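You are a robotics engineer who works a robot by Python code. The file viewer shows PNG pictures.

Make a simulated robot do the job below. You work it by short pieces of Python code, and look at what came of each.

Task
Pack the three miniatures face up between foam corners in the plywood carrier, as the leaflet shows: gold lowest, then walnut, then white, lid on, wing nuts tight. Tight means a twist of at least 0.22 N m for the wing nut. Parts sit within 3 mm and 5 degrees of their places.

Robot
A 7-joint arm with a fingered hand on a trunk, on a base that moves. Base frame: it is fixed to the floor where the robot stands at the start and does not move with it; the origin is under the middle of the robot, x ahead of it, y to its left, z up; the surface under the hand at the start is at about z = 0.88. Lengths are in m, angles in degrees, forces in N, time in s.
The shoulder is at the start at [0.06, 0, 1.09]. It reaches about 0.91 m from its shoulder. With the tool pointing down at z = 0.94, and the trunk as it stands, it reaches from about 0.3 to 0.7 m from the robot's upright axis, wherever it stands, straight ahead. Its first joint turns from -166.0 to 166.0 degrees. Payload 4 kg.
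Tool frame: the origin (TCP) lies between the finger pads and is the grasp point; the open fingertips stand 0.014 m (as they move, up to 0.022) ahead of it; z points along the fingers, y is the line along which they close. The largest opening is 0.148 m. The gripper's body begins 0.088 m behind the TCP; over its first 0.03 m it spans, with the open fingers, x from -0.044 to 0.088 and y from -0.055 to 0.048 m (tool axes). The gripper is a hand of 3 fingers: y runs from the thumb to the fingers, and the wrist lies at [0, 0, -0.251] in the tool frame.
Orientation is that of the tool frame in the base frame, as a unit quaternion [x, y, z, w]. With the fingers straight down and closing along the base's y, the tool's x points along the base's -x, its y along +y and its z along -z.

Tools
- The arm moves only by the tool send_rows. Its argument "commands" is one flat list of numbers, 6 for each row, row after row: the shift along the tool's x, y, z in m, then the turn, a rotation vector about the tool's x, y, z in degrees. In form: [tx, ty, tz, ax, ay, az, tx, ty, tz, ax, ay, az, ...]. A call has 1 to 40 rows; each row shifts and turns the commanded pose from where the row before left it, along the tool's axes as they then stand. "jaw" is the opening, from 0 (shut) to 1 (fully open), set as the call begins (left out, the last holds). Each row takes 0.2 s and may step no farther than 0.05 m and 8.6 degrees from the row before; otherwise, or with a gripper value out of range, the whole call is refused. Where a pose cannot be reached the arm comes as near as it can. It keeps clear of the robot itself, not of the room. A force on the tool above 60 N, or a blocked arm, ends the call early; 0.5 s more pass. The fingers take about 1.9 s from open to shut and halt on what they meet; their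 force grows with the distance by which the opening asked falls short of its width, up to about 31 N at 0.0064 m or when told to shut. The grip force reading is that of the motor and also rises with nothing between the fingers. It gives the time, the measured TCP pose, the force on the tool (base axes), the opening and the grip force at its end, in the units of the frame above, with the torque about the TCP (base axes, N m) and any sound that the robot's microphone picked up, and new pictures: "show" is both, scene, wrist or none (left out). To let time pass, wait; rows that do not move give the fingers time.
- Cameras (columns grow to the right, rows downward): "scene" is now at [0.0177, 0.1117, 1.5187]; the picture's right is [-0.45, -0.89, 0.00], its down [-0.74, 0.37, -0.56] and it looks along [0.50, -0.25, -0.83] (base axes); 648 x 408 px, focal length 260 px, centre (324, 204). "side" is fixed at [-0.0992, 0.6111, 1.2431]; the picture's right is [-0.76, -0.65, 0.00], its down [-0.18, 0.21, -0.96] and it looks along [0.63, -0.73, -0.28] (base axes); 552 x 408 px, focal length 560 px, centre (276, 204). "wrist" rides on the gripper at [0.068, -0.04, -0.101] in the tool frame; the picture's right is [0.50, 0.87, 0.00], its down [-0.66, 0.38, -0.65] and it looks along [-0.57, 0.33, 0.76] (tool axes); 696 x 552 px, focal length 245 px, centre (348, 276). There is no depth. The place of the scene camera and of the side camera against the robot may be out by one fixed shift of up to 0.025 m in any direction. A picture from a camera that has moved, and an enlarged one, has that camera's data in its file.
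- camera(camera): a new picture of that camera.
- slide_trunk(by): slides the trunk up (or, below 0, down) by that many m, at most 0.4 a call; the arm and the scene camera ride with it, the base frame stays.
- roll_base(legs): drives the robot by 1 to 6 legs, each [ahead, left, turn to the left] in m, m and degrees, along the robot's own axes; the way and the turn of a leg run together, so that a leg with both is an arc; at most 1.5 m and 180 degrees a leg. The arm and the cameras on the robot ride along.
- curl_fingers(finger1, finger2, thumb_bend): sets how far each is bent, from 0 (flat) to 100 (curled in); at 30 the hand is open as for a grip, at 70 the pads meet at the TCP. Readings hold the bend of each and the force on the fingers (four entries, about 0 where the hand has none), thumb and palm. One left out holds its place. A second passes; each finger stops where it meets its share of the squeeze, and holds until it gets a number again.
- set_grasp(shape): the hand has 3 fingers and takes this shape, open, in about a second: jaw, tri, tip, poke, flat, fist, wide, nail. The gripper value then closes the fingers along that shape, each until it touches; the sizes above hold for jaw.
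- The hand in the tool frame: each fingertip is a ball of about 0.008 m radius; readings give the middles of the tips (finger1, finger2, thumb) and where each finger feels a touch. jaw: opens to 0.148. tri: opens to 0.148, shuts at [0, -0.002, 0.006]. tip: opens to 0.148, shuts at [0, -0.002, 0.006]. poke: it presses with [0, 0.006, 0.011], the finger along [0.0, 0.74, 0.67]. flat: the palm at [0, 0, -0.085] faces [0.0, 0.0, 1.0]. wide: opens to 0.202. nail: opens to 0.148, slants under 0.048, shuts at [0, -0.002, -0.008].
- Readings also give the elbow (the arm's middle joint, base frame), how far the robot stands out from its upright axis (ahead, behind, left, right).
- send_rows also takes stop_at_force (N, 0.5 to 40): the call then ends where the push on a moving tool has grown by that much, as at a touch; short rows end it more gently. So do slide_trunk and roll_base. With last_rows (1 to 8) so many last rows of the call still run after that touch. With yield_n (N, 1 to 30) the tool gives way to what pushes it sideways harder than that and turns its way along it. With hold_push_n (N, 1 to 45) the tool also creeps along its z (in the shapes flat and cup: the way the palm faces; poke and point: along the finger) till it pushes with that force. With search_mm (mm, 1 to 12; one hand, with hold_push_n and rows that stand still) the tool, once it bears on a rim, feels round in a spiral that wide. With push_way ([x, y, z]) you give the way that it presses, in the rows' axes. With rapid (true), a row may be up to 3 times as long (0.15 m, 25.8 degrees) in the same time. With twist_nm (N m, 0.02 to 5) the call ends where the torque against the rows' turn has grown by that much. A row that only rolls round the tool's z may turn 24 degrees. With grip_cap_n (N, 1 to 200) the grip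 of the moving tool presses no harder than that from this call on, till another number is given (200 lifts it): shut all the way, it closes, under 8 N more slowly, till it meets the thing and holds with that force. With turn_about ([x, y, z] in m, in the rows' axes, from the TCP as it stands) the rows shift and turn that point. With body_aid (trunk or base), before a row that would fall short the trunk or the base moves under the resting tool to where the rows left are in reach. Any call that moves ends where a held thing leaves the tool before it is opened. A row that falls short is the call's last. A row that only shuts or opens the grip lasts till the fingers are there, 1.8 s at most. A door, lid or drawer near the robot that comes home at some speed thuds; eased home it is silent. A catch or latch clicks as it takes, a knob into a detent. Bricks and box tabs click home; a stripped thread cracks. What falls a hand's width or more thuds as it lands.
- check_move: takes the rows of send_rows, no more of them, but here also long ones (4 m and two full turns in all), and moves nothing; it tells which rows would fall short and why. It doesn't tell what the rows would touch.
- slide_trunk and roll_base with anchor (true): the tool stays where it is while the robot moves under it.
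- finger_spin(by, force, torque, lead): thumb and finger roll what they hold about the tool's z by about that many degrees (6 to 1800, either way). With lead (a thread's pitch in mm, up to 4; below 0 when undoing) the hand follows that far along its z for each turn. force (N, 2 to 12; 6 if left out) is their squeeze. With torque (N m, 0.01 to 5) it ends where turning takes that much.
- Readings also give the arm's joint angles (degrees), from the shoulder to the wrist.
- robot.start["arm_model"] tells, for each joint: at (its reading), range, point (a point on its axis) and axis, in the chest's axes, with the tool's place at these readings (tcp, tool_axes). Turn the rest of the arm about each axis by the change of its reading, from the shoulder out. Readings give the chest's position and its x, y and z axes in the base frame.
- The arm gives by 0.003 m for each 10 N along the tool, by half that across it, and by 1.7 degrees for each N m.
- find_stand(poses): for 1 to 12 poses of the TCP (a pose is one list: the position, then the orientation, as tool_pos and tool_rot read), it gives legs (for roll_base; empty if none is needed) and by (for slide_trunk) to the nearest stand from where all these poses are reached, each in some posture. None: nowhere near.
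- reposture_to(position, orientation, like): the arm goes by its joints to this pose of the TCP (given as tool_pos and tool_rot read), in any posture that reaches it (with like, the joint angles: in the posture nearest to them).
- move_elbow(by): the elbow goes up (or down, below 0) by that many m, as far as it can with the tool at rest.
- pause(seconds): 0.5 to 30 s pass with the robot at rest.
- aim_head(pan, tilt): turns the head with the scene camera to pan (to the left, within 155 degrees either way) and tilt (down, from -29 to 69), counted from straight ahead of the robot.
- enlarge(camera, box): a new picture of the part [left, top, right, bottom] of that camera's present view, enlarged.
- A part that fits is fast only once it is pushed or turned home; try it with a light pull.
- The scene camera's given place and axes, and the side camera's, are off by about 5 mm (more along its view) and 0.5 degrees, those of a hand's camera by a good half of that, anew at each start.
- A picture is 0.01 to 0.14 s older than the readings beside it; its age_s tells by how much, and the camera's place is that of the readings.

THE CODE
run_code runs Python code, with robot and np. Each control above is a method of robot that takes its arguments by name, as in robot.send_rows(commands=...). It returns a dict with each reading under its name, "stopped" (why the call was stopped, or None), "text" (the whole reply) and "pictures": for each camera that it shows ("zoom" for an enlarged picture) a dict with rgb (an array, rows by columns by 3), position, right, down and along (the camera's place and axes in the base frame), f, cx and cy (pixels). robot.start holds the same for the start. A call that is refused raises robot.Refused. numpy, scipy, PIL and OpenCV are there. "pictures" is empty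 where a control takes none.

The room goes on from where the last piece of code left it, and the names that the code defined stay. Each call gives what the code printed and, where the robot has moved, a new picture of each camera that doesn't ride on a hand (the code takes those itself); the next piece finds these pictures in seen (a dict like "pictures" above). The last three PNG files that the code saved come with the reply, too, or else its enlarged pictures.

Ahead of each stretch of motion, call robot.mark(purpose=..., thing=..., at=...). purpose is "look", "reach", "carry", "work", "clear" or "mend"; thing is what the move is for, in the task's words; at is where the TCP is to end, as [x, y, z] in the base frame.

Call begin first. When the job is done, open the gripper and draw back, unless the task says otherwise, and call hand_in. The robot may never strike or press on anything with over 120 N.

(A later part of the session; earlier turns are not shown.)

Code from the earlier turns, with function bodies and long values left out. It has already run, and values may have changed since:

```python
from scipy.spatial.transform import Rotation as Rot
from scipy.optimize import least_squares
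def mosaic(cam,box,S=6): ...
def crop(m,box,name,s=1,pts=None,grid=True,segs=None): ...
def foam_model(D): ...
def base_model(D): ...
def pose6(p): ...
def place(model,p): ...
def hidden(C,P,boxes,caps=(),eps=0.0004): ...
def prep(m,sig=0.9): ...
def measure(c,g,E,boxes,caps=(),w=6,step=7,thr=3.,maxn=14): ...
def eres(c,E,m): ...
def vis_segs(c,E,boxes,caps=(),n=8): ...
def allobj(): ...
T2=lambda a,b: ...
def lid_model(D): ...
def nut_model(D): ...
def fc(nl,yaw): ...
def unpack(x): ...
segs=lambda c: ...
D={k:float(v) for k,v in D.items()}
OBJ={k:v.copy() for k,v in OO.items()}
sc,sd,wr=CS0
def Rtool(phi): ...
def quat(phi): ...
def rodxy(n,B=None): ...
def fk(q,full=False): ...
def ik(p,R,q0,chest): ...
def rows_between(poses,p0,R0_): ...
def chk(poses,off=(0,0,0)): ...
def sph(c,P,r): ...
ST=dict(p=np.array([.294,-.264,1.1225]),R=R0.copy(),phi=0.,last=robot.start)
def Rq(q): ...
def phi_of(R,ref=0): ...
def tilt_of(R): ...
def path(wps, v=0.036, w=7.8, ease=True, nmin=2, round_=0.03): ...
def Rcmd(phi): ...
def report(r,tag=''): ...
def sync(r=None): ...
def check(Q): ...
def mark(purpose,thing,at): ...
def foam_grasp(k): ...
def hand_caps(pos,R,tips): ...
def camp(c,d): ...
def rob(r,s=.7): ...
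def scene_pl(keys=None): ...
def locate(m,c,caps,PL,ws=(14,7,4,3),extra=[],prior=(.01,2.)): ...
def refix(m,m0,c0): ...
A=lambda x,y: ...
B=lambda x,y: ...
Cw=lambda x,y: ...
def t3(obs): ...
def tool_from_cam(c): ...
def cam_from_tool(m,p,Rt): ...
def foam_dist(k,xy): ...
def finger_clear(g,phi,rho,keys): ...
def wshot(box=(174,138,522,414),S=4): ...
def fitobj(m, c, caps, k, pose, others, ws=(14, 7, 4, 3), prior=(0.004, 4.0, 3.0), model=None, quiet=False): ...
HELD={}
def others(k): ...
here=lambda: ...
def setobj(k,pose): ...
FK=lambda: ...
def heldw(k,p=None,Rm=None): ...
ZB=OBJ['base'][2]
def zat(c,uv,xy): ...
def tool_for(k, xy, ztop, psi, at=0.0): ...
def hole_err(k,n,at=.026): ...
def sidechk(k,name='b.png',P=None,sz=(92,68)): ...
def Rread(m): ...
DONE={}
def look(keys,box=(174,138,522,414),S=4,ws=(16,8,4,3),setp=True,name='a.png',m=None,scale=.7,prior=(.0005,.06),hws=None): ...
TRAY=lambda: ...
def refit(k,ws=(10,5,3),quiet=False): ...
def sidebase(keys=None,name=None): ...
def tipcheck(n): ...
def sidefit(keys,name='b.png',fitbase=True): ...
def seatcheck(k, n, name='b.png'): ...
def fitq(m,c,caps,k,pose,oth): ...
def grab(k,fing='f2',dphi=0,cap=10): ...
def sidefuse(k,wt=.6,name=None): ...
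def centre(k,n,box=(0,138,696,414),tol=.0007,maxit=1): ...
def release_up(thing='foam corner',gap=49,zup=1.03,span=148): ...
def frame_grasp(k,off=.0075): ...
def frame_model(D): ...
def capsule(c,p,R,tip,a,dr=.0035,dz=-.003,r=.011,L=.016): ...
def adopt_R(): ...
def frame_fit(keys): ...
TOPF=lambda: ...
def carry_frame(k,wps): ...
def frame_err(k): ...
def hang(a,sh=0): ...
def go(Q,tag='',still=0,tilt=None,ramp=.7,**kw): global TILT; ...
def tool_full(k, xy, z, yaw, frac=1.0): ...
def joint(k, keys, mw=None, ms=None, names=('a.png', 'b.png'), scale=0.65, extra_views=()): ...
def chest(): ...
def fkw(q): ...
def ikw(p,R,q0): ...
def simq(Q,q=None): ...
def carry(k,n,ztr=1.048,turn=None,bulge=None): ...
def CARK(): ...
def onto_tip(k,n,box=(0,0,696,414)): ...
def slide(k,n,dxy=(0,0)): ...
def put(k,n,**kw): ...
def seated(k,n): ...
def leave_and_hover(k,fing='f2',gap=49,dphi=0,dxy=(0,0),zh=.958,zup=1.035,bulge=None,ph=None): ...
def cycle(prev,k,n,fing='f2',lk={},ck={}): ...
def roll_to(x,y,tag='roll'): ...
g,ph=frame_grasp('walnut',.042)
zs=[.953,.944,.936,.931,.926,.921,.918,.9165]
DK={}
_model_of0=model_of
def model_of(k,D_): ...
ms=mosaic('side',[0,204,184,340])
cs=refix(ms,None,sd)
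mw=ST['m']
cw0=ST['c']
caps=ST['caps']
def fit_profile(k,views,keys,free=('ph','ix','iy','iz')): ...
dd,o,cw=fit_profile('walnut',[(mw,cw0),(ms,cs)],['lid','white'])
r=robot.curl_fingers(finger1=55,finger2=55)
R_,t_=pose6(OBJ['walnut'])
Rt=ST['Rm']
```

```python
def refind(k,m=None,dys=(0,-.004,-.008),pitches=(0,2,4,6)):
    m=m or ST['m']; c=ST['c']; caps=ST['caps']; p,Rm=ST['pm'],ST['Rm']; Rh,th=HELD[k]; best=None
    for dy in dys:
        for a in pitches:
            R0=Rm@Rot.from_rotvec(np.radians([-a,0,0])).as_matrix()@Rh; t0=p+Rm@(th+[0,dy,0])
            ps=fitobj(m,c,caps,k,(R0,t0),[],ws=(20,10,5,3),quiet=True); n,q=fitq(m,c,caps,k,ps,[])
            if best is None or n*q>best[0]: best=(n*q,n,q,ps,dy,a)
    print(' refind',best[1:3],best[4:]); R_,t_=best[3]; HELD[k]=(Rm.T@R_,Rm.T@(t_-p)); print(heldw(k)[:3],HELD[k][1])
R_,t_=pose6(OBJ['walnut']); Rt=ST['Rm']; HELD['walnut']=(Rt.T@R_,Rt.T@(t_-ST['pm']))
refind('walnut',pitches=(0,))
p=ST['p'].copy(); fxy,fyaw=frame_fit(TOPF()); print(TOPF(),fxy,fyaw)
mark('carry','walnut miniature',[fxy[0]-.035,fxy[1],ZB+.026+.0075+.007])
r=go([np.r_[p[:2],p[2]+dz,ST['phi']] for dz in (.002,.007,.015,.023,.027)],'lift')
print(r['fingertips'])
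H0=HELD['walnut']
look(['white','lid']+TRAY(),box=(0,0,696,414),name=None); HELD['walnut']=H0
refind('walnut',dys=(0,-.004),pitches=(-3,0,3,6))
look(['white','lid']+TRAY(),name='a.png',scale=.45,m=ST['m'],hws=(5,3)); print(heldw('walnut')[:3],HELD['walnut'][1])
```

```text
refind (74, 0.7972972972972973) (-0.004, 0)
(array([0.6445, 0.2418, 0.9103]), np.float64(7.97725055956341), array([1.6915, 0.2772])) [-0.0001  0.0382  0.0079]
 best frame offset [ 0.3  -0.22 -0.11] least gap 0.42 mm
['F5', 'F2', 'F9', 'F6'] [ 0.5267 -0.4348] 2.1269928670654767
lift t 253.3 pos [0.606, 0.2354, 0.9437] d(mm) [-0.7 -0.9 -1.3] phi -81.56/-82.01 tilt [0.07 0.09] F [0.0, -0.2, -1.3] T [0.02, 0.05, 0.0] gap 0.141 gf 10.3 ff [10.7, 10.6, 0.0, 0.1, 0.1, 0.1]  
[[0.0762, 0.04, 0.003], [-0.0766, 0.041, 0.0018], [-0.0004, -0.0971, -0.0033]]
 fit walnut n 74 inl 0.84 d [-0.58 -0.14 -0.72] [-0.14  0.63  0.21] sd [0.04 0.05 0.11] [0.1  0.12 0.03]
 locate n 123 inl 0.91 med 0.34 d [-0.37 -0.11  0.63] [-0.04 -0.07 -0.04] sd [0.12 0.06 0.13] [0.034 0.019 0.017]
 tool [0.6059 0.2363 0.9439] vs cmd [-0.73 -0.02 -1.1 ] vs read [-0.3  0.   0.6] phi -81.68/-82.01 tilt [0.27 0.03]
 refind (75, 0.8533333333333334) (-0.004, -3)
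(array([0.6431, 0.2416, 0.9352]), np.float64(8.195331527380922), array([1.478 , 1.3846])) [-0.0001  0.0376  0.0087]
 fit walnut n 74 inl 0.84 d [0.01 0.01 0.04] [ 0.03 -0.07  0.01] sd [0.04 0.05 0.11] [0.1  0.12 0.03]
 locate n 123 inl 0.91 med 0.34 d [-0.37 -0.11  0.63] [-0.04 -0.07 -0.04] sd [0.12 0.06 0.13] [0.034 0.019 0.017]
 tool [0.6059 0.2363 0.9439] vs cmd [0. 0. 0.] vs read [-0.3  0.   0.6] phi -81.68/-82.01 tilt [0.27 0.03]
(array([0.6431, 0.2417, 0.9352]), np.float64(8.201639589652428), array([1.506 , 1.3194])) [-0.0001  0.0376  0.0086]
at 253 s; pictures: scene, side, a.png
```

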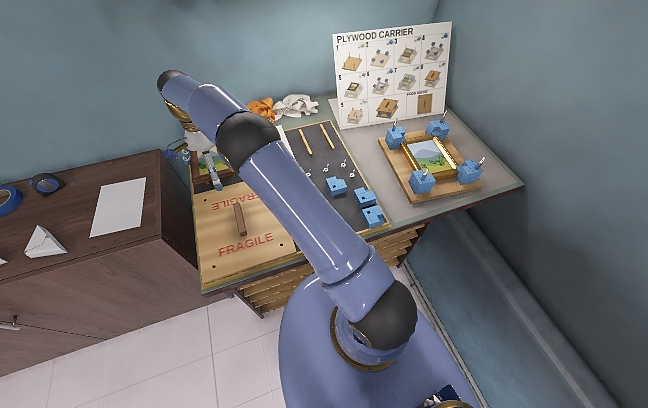

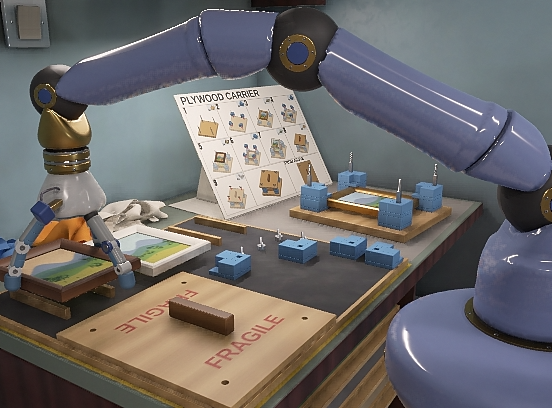

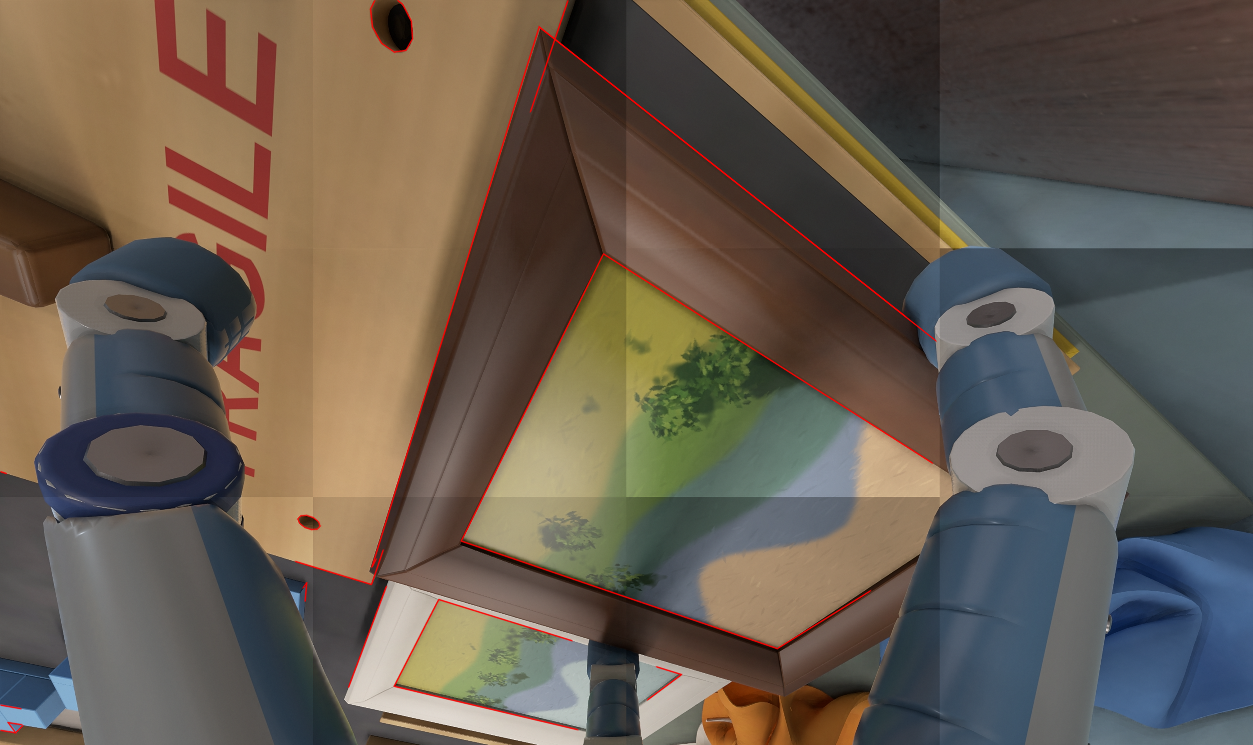

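```python
joint('walnut',['white','lid'],ms=mosaic('side',[0,204,184,340]),scale=.4)
print(heldw('walnut')[:3],HELD['walnut'][1])
T,tl=tool_full('walnut',fxy,ZB+.0524+.012,fyaw); print(T,tl)
p=ST['p'].copy(); ph0=ST['phi']
Q=path([[p[0]-.003,p[1]-.01,.985,ph0],[.55,-.02,1.03,ph0+(T[3]-ph0)*.4],[T[0]+.01,-.20,1.046,T[3]],[T[0],T[1],1.046,T[3]],[T[0],T[1],1.02,T[3]]],v=.032,round_=.02)
print(len(Q),check(Q),simq(Q)); print(np.round(Q,3))
```

```text
joint cam [-0.08  0.09 -0.15] part [-0.11 -0.14 -0.53] [-0.53  0.17 -0.07] corners [[-0.03, 0.2, -0.1], [0.0, 0.05, -0.01]] rms 0.45
(array([0.643 , 0.2415, 0.9347]), np.float64(8.124492298041005), array([0.9736, 1.4922])) [-0.0003  0.0375  0.0091]
[  0.4891  -0.4359   0.9729 -88.0069] [-1.1242 -1.3823]
26 every row is in reach (array([ 43.,  36., -20.,  74.,  12.,  72., -51.]), 0.0)
[[  0.605   0.234   0.953 -82.009]
 [  0.604   0.228   0.973 -82.019]
 [  0.598   0.204   0.989 -82.226]
 [  0.592   0.174   0.994 -82.515]
 [  0.585   0.145   1.    -82.803]
 [  0.579   0.115   1.005 -83.091]
 [  0.573   0.086   1.011 -83.379]
 [  0.566   0.056   1.016 -83.667]
 [  0.56    0.027   1.022 -83.955]
 [  0.554  -0.003   1.027 -84.245]
 [  0.546  -0.033   1.031 -84.667]
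 [  0.538  -0.062   1.034 -85.251]
 [  0.53   -0.092   1.036 -85.84 ]
 [  0.521  -0.121   1.039 -86.429]
 [  0.513  -0.151   1.042 -87.018]
 [  0.505  -0.18    1.044 -87.608]
 [  0.499  -0.21    1.046 -87.983]
 [  0.497  -0.241   1.046 -88.007]
 [  0.496  -0.272   1.046 -88.007]
 [  0.495  -0.302   1.046 -88.007]
 [  0.493  -0.333   1.046 -88.007]
 [  0.492  -0.364   1.046 -88.007]
 [  0.491  -0.394   1.046 -88.007]
 [  0.49   -0.425   1.045 -88.007]
 [  0.489  -0.436   1.029 -88.007]
 [  0.489  -0.436   1.02  -88.007]]
at 253 s; pictures: scene, side, a.png, b.png
```

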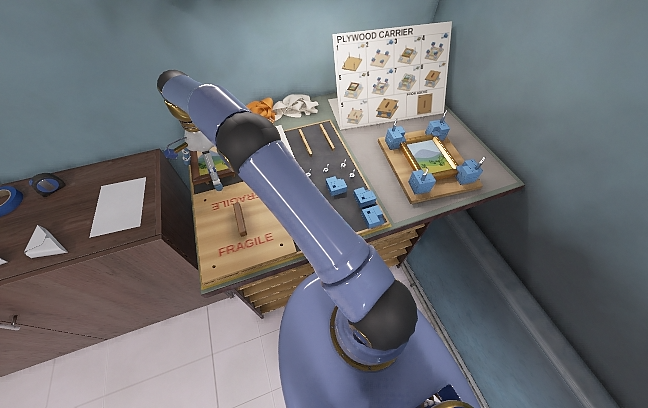

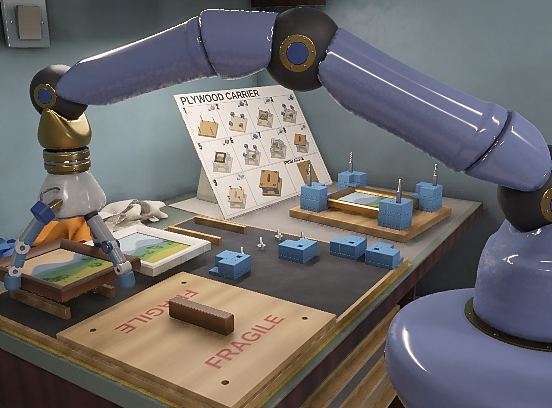

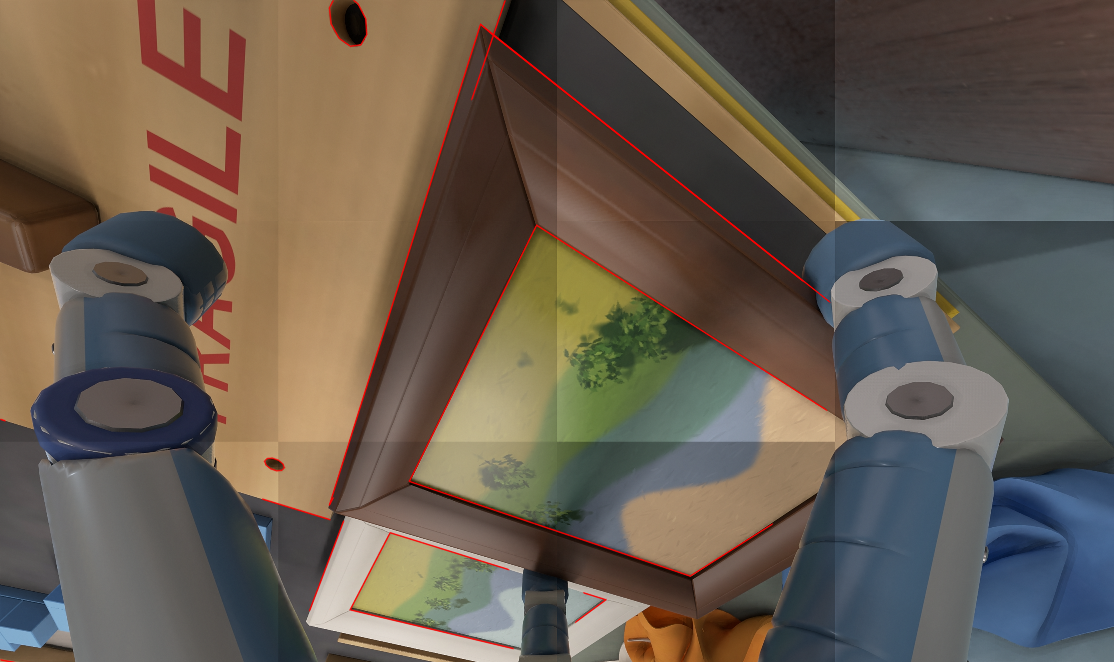

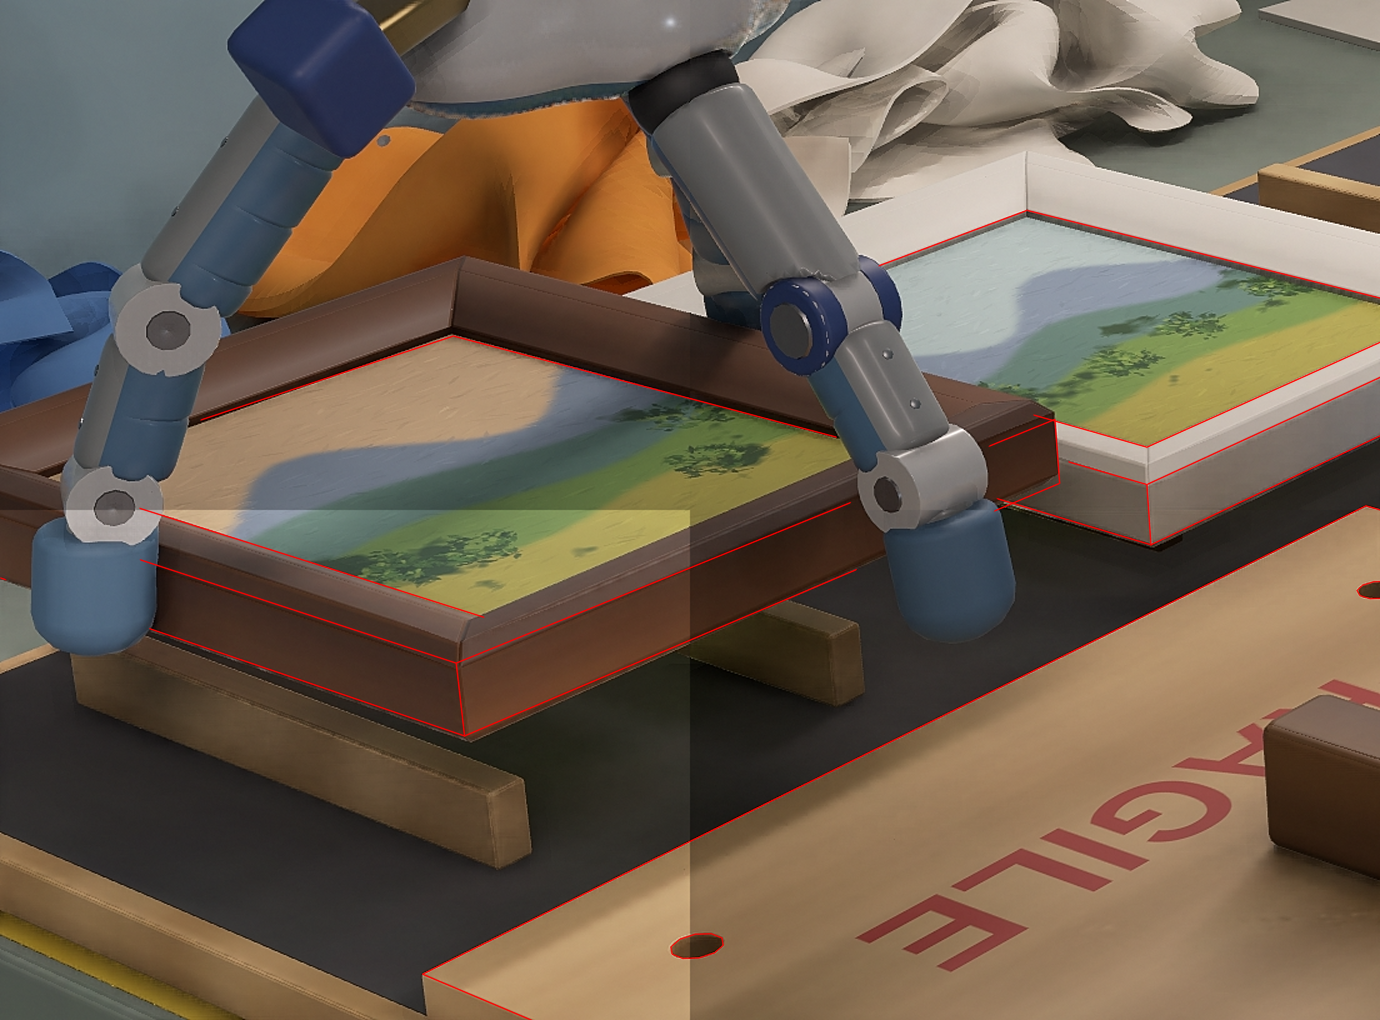

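```python
Q=path([[p[0]-.003,p[1]-.01,.985,ph0],[.55,-.02,1.03,ph0+(T[3]-ph0)*.4],[T[0]+.01,-.20,1.046,T[3]],[T[0],T[1],1.046,T[3]],T],v=.032,round_=.02)
c=check(Q); print(len(Q),c)
if 'every row' in c:
    r=go(Q,'carry',tilt=tl)
    look(CARK()+TRAY(),box=(0,0,696,414),name=None)
    joint('walnut',TOPF(),scale=.4); fxy,fyaw=frame_fit(TOPF()); frame_err('walnut'); print(HELD['walnut'][1])
```

```text
27 every row is in reach
carry t 259.1 pos [0.4935, -0.436, 0.9714] d(mm) [ 4.4 -0.1 -1.5] phi -87.73/-88.01 tilt [-1.03 -1.24] F [-0.1, 0.2, -1.2] T [0.0, 0.05, -0.03] gap 0.1409 gf 10.7 ff [10.4, 10.4, 0.0, 0.1, 0.0, 0.1]  
 fit walnut n 75 inl 0.87 d [ 0.57  0.2  -0.49] [ 0.45 -1.33  0.12] sd [0.03 0.04 0.1 ] [0.1  0.12 0.03]
 locate n 265 inl 0.58 med 0.79 d [ 0.51 -0.05  0.41] [-0.03 -0.1   0.06] sd [0.08 0.06 0.06] [0.033 0.017 0.012]
 tool [ 0.494  -0.4361  0.9712] vs cmd [ 4.96 -0.24 -1.7 ] vs read [0.7 0.1 0.4] phi -87.58/-88.01 tilt [-1.06 -1.23]
 joint cam [-0.4  -0.05  0.06] part [-0.42 -0.17 -0.21] [-0.4   0.33 -0.09] corners [[-0.14, -0.31, 0.77], [-0.09, 0.22, 0.38], [-0.16, 0.01, 0.42], [-0.0, 0.01, 0.0]] rms 0.47
 best frame offset [ 0.19 -0.14 -0.19] least gap 0.43 mm
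 frame err [ 5.2  -0.27] yaw 0.16 tilt [-0.13 -0.84] bottom over base 61.9
[-0.0003  0.0379  0.0098]
at 259 s; pictures: scene, side, a.png, b.png
```

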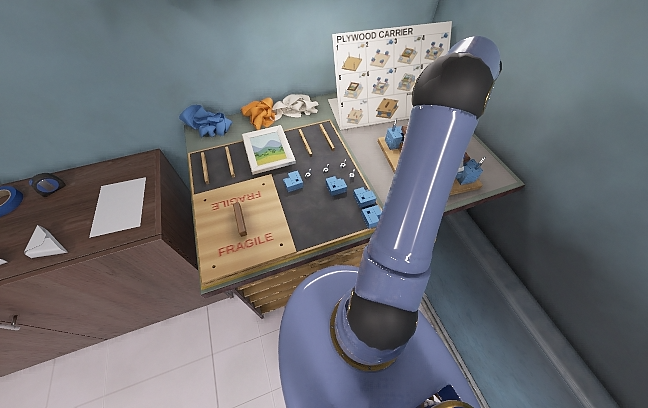

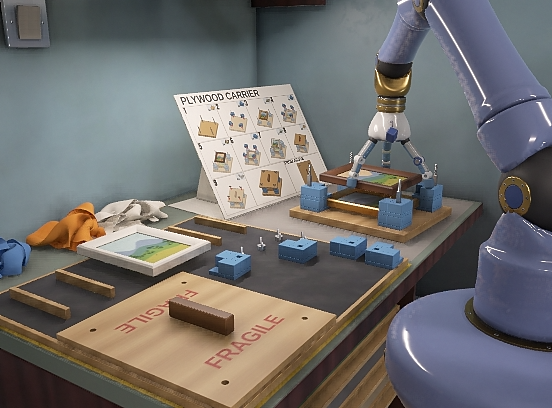

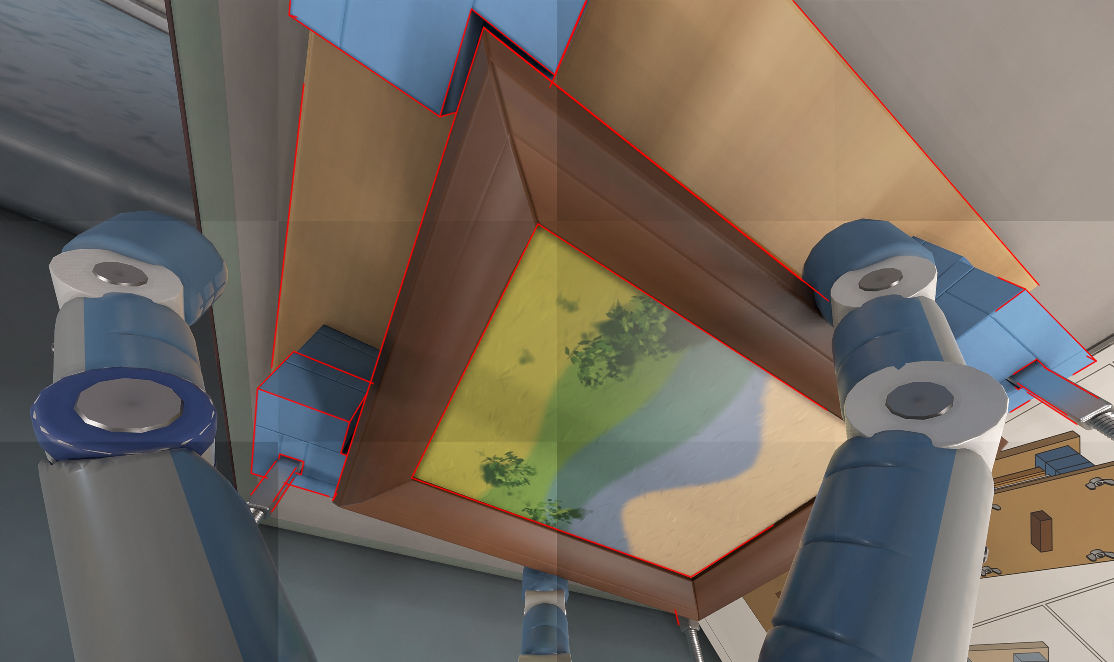

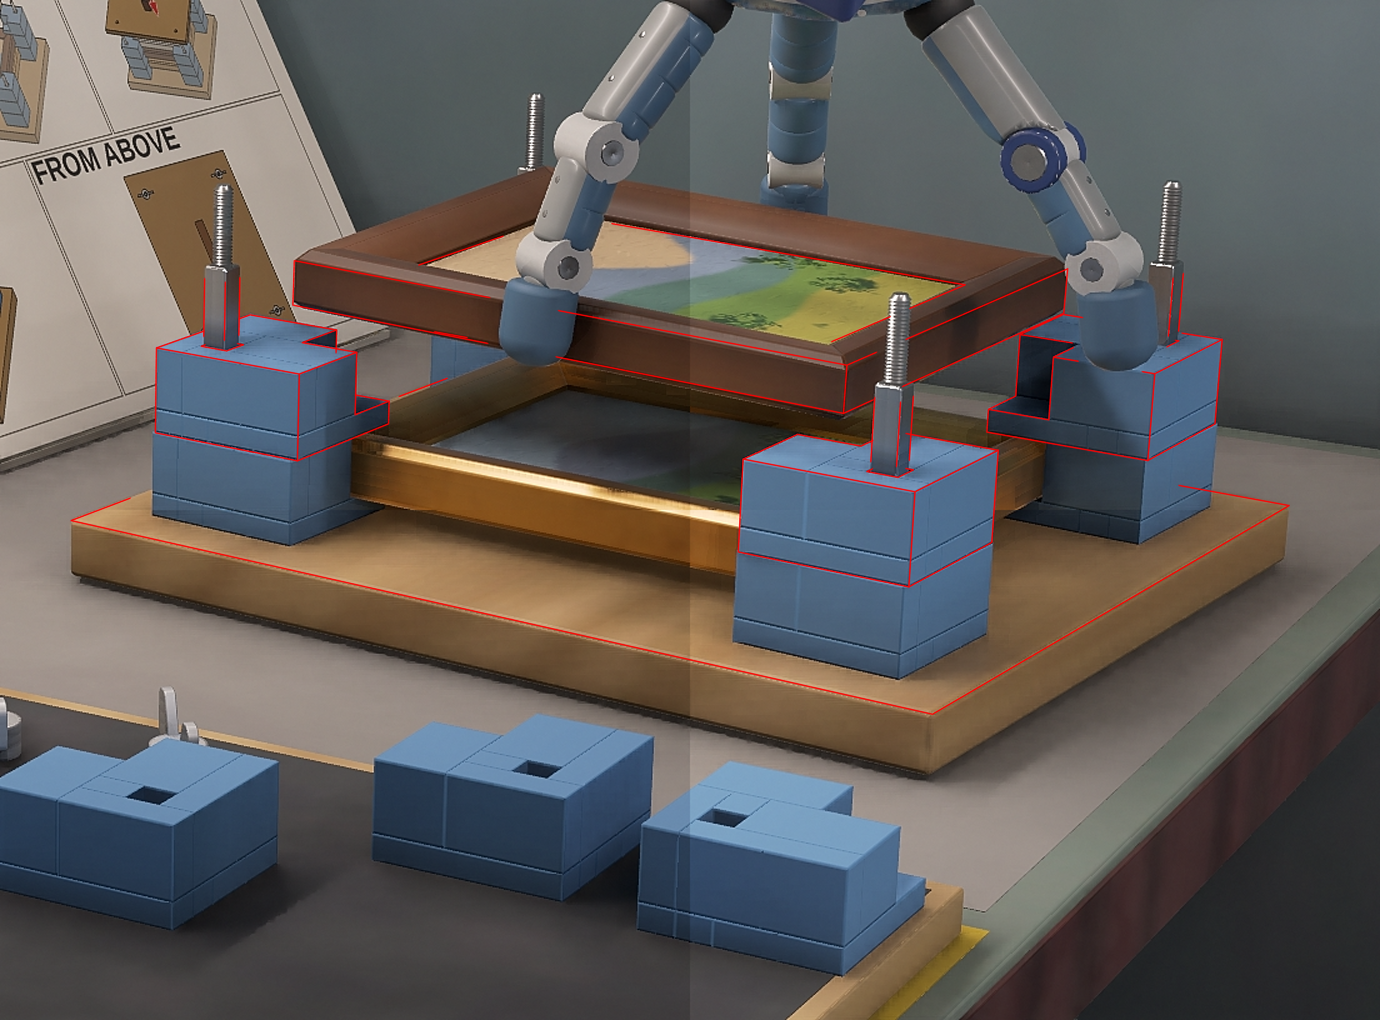

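```python
T,tl=tool_full('walnut',fxy,ZB+.0555,fyaw); print(T,tl)
a=here(); r=go([a+(T-a)*np.array([.6,.6,.25,.6]),a+(T-a)*np.array([1,1,.6,1]),T],'near',tilt=tl,stop_at_force=3)
look(CARK()+TRAY(),box=(0,0,696,414),name=None,hws=(8,4,3))
joint('walnut',TOPF(),scale=.4); fxy,fyaw=frame_fit(TOPF()); frame_err('walnut'); print(HELD['walnut'][1])
```

```text
[  0.4886  -0.4357   0.9654 -88.1614] [-0.9917 -0.5446]
near t 260.1 pos [0.4883, -0.4355, 0.9655] d(mm) [-0.3  0.2  0.1] phi -87.57/-88.16 tilt [-1.04 -0.59] F [0.1, 0.1, -1.2] T [0.04, 0.07, 0.02] gap 0.1409 gf 10.2 ff [10.5, 10.4, 0.1, 0.0, 0.1, 0.0]  
 fit walnut n 75 inl 0.84 d [0.1  0.21 0.32] [ 0.47 -0.43  0.13] sd [0.04 0.04 0.1 ] [0.1  0.13 0.03]
 locate n 247 inl 0.68 med 0.39 d [ 0.32 -0.2   0.61] [-0.04 -0.13  0.03] sd [0.05 0.05 0.05] [0.026 0.012 0.011]
 tool [ 0.4883 -0.4358  0.9659] vs cmd [-0.3  -0.02  0.53] vs read [ 0.5 -0.   0.6] phi -87.59/-88.16 tilt [-0.91 -0.63]
 joint cam [-0.   -0.08  0.06] part [-0.16 -0.23 -0.39] [-0.53  0.51 -0.12] corners [[-0.06, 0.02, 0.02], [-0.04, 0.01, 0.03], [0.01, 0.02, 0.05], [0.0, -0.09, -0.25]] rms 0.47
 best frame offset [ 0.21 -0.11 -0.19] least gap 0.41 mm
 frame err [-0.34  0.03] yaw 0.17 tilt [-0.08 -0.12] bottom over base 56.1
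[-0.0004  0.0379  0.0099]
at 260 s; pictures: scene, side, a.png, b.png
```

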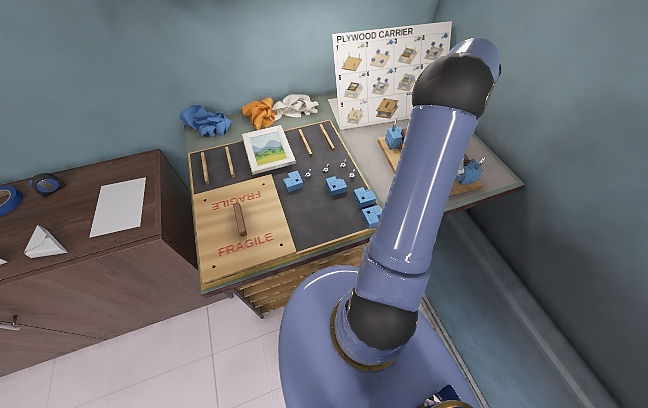

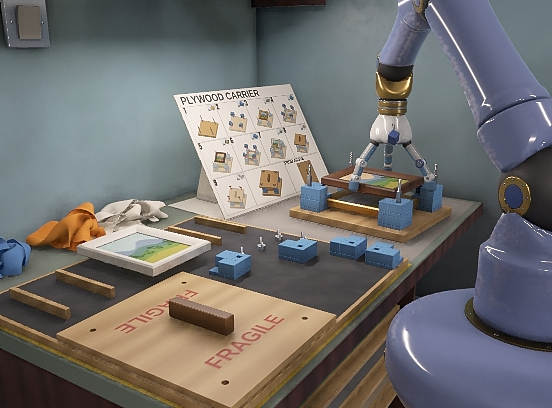

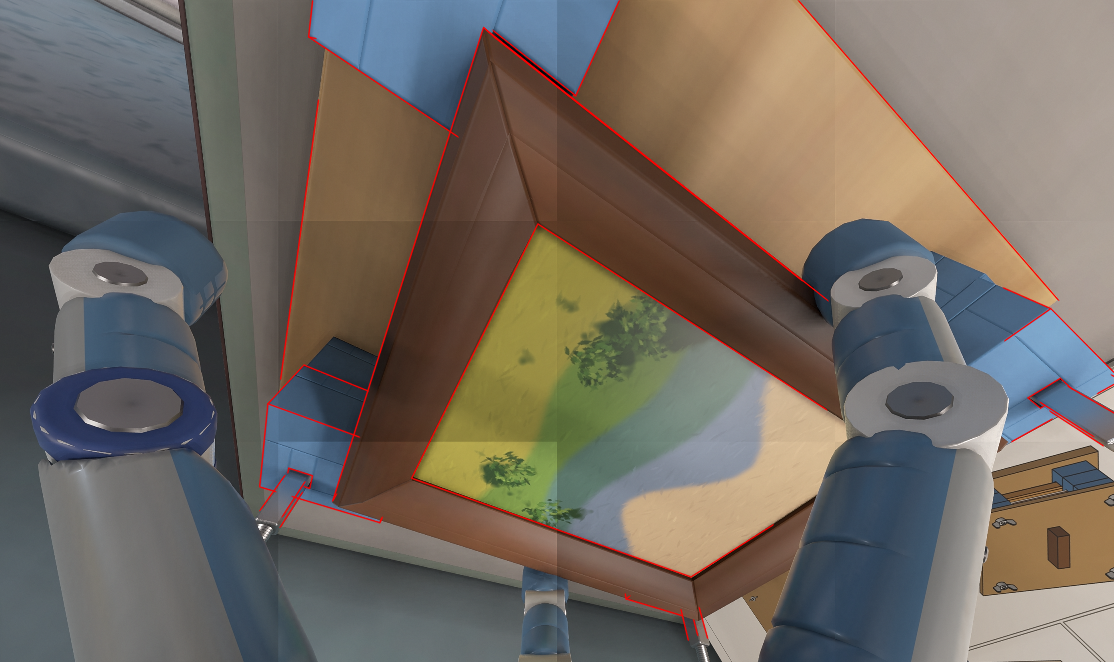

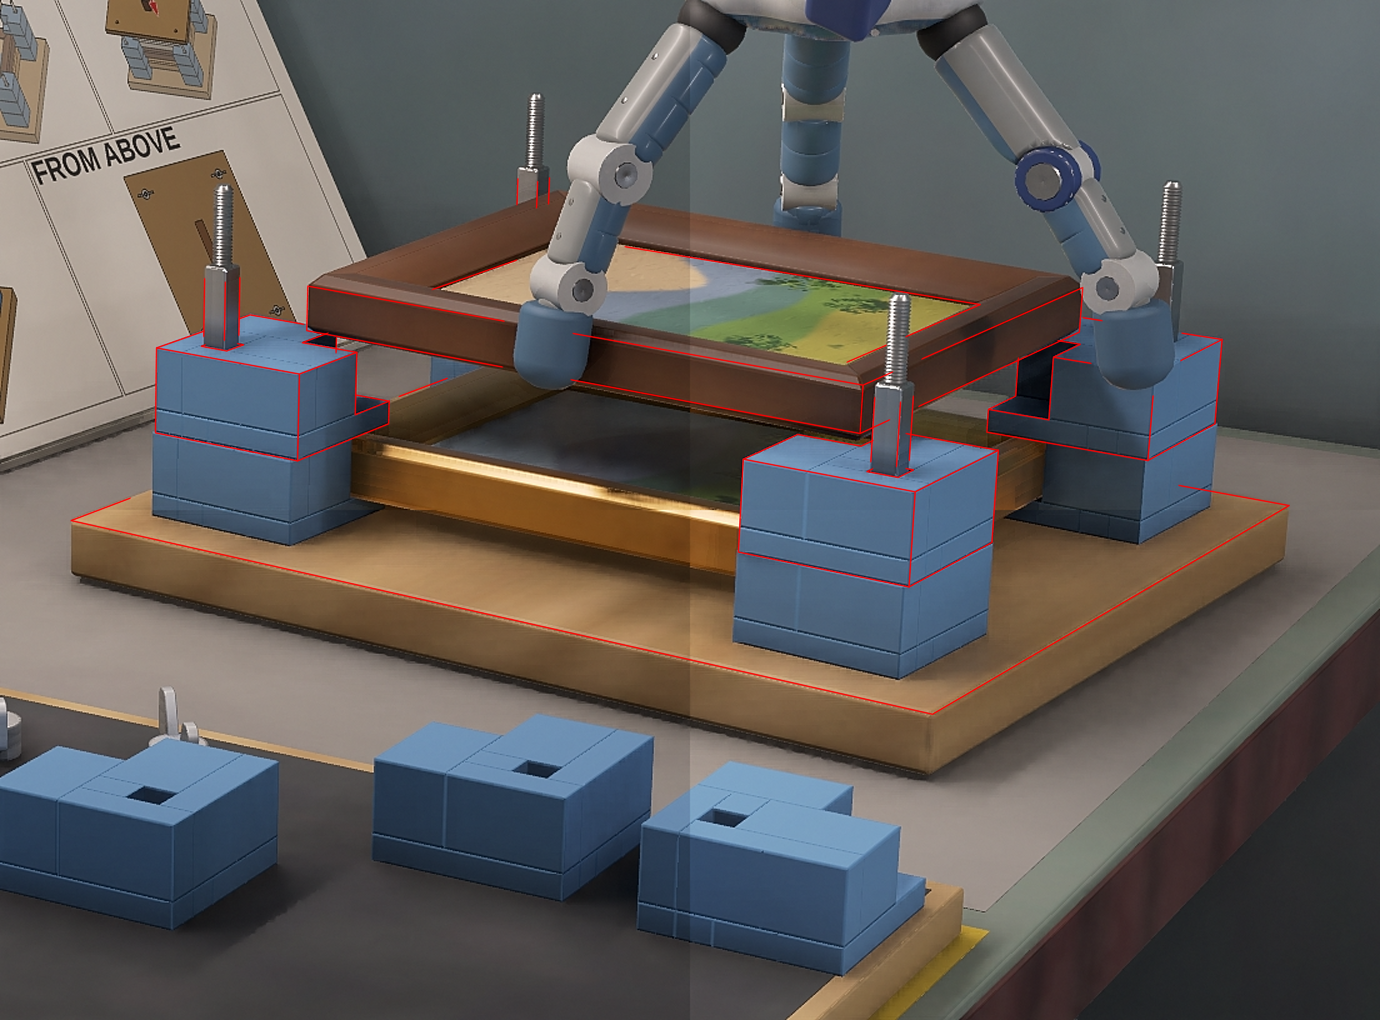

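```python
T,tl=tool_full('walnut',fxy,ZB+.046,fyaw); print(T,tl); z0=ST['p'][2]
r=go([np.r_[T[:2],z,T[3]] for z in np.r_[z0-.001,np.linspace(z0-.003,T[2],4)]],'enter',tilt=tl,ramp=.2,stop_at_force=2.5)
look(CARK()+TRAY(),box=(0,0,696,414),name=None,hws=(12,6,3))
joint('walnut',TOPF(),names=(None,'b.png')); frame_err('walnut'); print(HELD['walnut'][1])
```

```text
[  0.4887  -0.4357   0.9559 -88.3287] [-0.9161 -0.4248]
enter t 261.6 pos [0.4877, -0.4369, 0.9572] d(mm) [-1.  -1.2  1.3] phi -88.06/-88.33 tilt [-0.97 -0.34] F [0.0, -0.4, -1.6] T [0.01, 0.11, -0.02] gap 0.1409 gf 10.5 ff [10.4, 10.5, 0.1, 0.0, 0.1, 0.1]  
 fit walnut n 77 inl 0.84 d [0.32 0.22 0.24] [ 0.57 -1.27  0.1 ] sd [0.03 0.04 0.1 ] [0.1  0.12 0.03]
 locate n 289 inl 0.66 med 0.66 d [ 0.27  0.11 -0.73] [-0.06 -0.13 -0.05] sd [0.04 0.04 0.05] [0.021 0.011 0.01 ]
 tool [ 0.4887 -0.4365  0.9557] vs cmd [ 0.06 -0.77 -0.17] vs read [ 0.5  0.4 -0.8] phi -88.14/-88.33 tilt [-0.89 -0.56]
 joint cam [0.26 0.04 0.22] part [ 0.09 -0.03 -0.15] [-0.36  0.25 -0.08] corners [[0.15, -0.2, -0.06], [0.21, 0.12, 0.17], [0.04, -0.15, -0.29], [-0.16, -0.05, 0.27]] rms 0.46
 frame err [ 0.49 -0.85] yaw -0.35 tilt [ 0.11 -1.1 ] bottom over base 46.0
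[-0.0003  0.0382  0.0099]
at 262 s; pictures: scene, side, b.png
```

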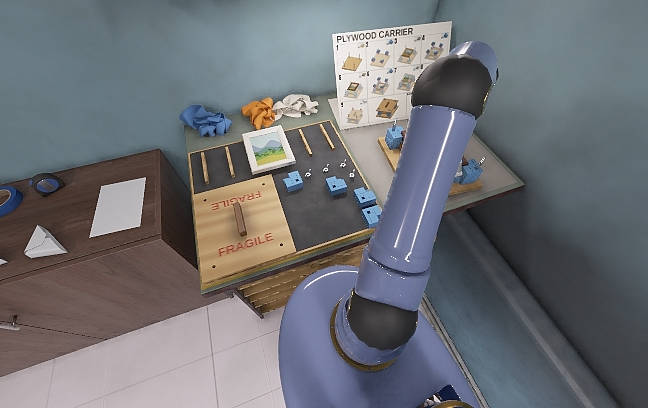

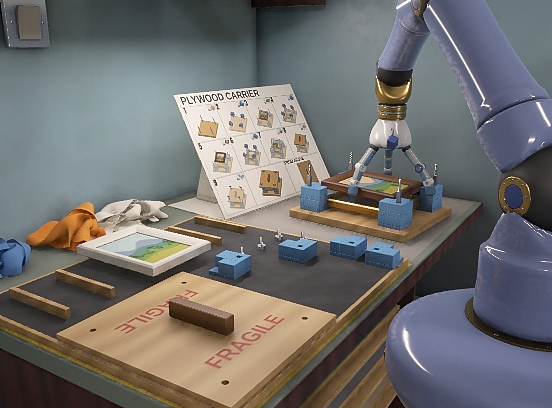

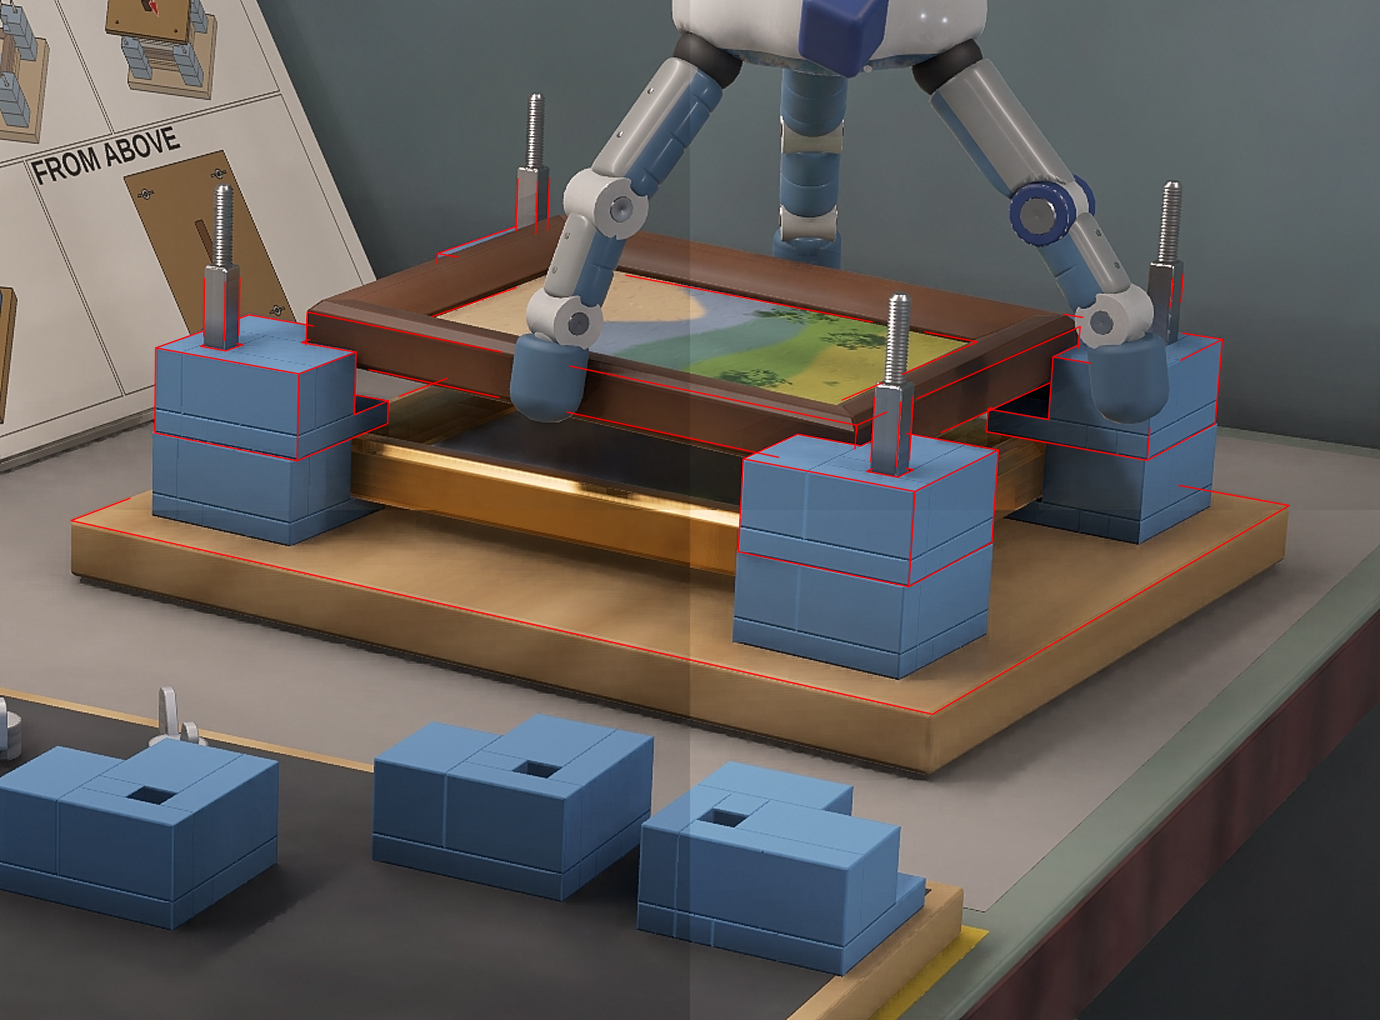

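```python
T,tl=tool_full('walnut',fxy,ZB+.0334,fyaw,frac=.3); print(T,tl); z0=ST['p'][2]
r=go([np.r_[T[:2],z,T[3]] for z in np.r_[z0-.001,np.linspace(z0-.004,T[2]+.002,3),T[2]]],'seat',tilt=tl,ramp=.3,stop_at_force=4)
look(CARK()+TRAY(),box=(0,0,696,414),name=None,hws=(12,6,3))
joint('walnut',TOPF(),names=(None,'b.png')); frame_err('walnut'); print(HELD['walnut'][1])
```

```text
[  0.4884  -0.4357   0.9435 -87.972 ] [-0.9486 -0.1015]
seat t 262.8 pos [0.488, -0.4353, 0.9443] d(mm) [-0.4  0.4  0.8] phi -87.57/-87.97 tilt [-0.89 -0.26] F [-0.5, -0.5, -0.4] T [0.13, 0.03, 0.0] gap 0.1409 gf 10.2 ff [10.5, 10.3, 0.1, 0.0, 0.0, 0.0]  
 fit walnut n 75 inl 0.76 d [-0.28  0.12  0.27] [0.34 1.05 0.02] sd [0.04 0.04 0.1 ] [0.1  0.11 0.04]
 locate n 345 inl 0.79 med 0.43 d [ 0.13 -0.03  1.13] [-0.1  -0.07 -0.08] sd [0.04 0.03 0.04] [0.017 0.011 0.009]
 tool [ 0.488  -0.4355  0.9454] vs cmd [-0.4   0.24  1.97] vs read [0.2 0.2 1. ] phi -87.56/-87.97 tilt [-0.77 -0.22]
 joint cam [0.13 0.18 0.21] part [-0.02  0.09  0.01] [-0.31  0.29 -0.07] corners [[-0.12, 0.16, 0.2], [0.26, 0.04, -1.35], [0.06, -0.06, 0.13], [0.09, 0.14, 0.44]] rms 0.43
 frame err [-0.69  0.61] yaw 0.18 tilt [0.22 0.53] bottom over base 35.7
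[-0.0003  0.0379  0.0097]
at 263 s; pictures: scene, side, b.png
```

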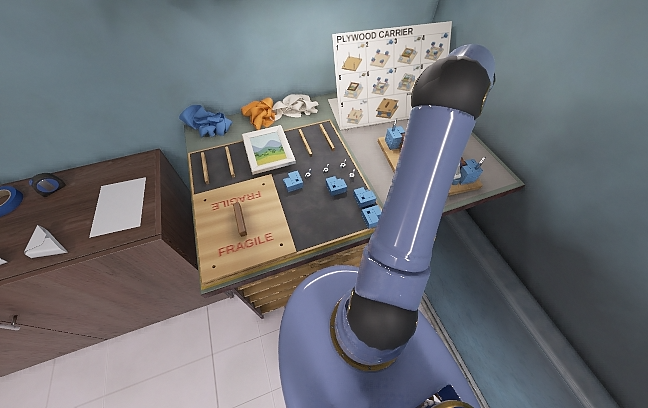

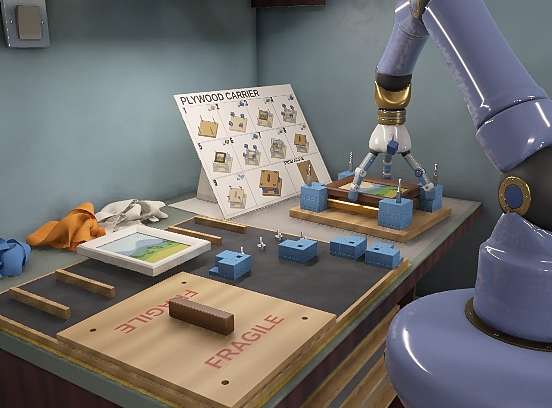

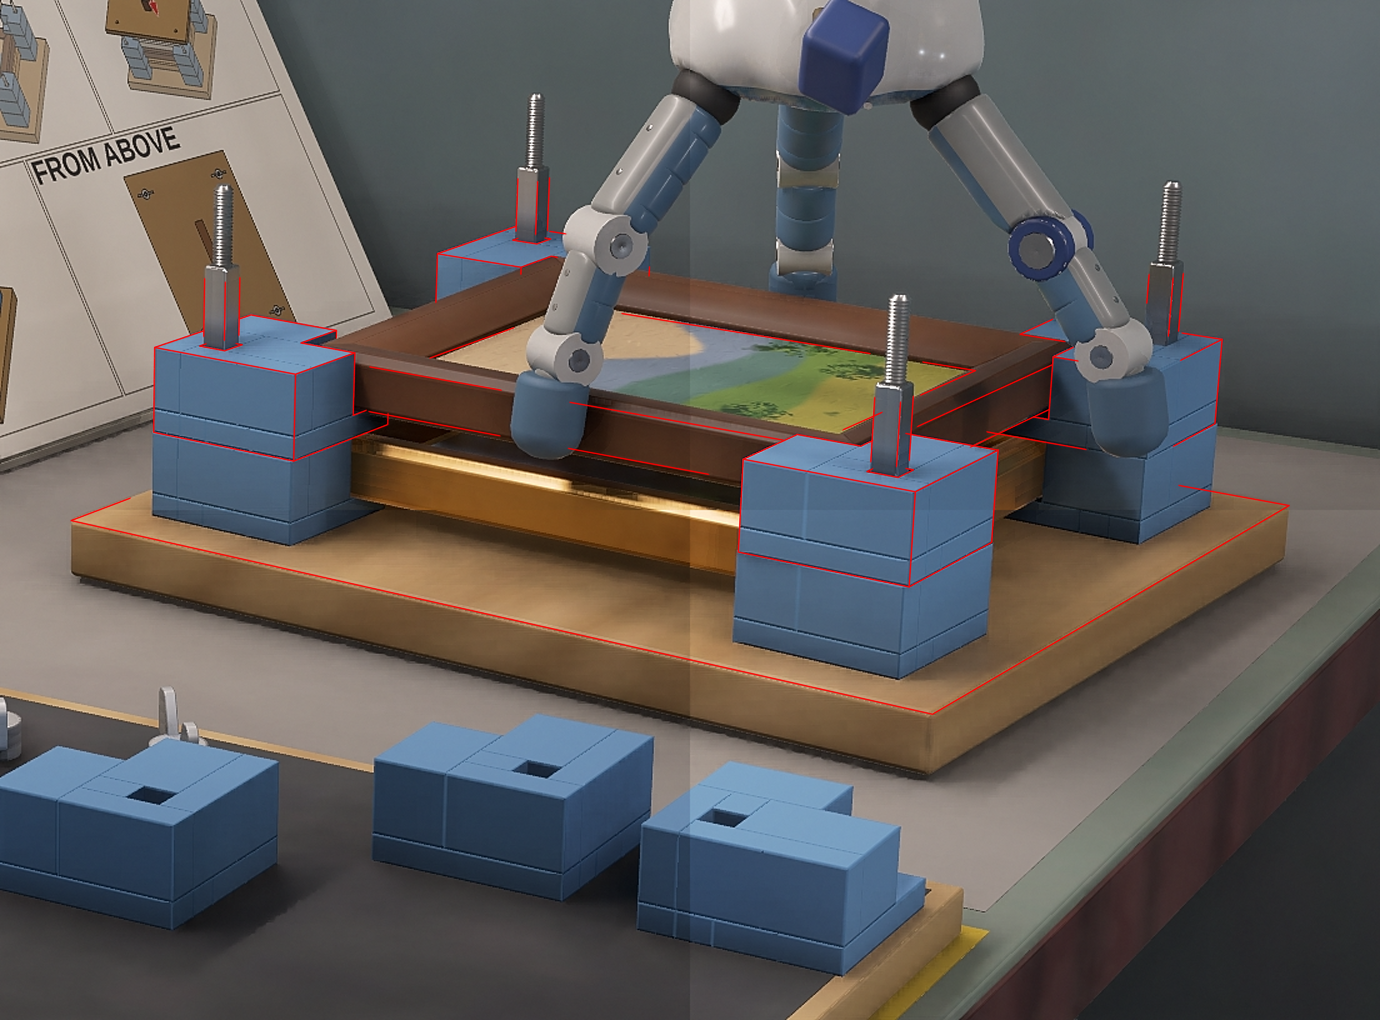

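```python
a=here(); T=a+[.0004,-.0004,-.0028,0]
r=go([a+(T-a)*.5,T],'press',stop_at_force=4)
tw,yaw,_,_=heldw('walnut')
p=ST['p'].copy(); mark('clear','walnut miniature',[p[0],p[1],1.04])
r=go([here()]*3,'open',jaw=180/202); print(r['fingertips'])
HELD.pop('walnut'); OBJ['walnut']=np.r_[fxy,ZB+.034,fyaw]; DONE['walnut']=2
sidefit(['walnut']+TOPF(),name='b.png'); print(OBJ['walnut'],(OBJ['walnut'][2]-ZB)*1e3)
```

```text
press t 263.9 pos [0.4893, -0.4361, 0.9438] d(mm) [ 0.8 -0.4  1. ] phi -87.57/-87.97 tilt [-0.72 -0.26] F [0.3, -0.4, 0.2] T [0.15, 0.01, 0.03] gap 0.1406 gf 11.0 ff [10.6, 10.3, 0.0, 0.0, 0.0, 0.0] STOP stopped in row 2: the force on the tool changed by as much as was asked; the commanded pose now lies on the row's line, as far along as the tool got
open t 265.5 pos [0.4893, -0.4347, 0.9437] d(mm) [ 0.   1.4 -0.1] phi -87.65/-87.97 tilt [-0.89 -0.26] F [0.2, 0.1, 0.1] T [0.0, -0.01, -0.03] gap 0.1794 gf 0.0 ff [0.1, 0.1, 0.0, 0.0, 0.0, 0.1]  
[[0.0844, 0.0481, -0.0039], [-0.0835, 0.0484, -0.0039], [-0.0012, -0.0973, -0.004]]
 fit base n 57 inl 0.88 d [-0.21 -0.22 -0.2 ] [-0.45  0.07 -0.01] sd [0.38 0.62 0.35] [0.14 0.11 0.06]
 fit walnut n 57 inl 0.82 d [ 1.31  0.64 -0.37] [0.22 0.33 0.1 ] sd [0.58 0.87 0.28] [0.11 0.17 0.42]
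 fit F5 n 107 inl 0.89 d [-0.05  0.12 -0.18] [-0.17  0.06  0.18] sd [0.23 0.42 0.16] [0.17 0.19 0.21]
   F5 nl off [-0.1 -0.3] top 52.4 yaw 0.6
 fit F2 n 103 inl 0.98 d [ 0.01 -0.02  0.01] [-0.17 -0.07 -0.54] sd [0.3  0.39 0.15] [0.17 0.18 0.31]
   F2 fl off [0.  0.1] top 52.5 yaw -0.4
 fit F9 n 49 inl 0.88 d [-0.04  0.01 -0.09] [ 0.04 -0.   -0.06] sd [0.22 0.44 0.17] [0.24 0.23 0.33]
   F9 nr off [0.7 0.2] top 52.2 yaw 0.4
 fit F6 n 30 inl 1.00 d [ 0.05  0.08 -0.13] [-0.18 -0.07  0.26] sd [0.33 0.44 0.18] [0.25 0.25 0.75]
   F6 fr off [-0.  0.] top 52.3 yaw 1.2
[ 0.528  -0.4341  0.9339  2.1384] 33.631839428318486
at 266 s; pictures: scene, side, b.png
```

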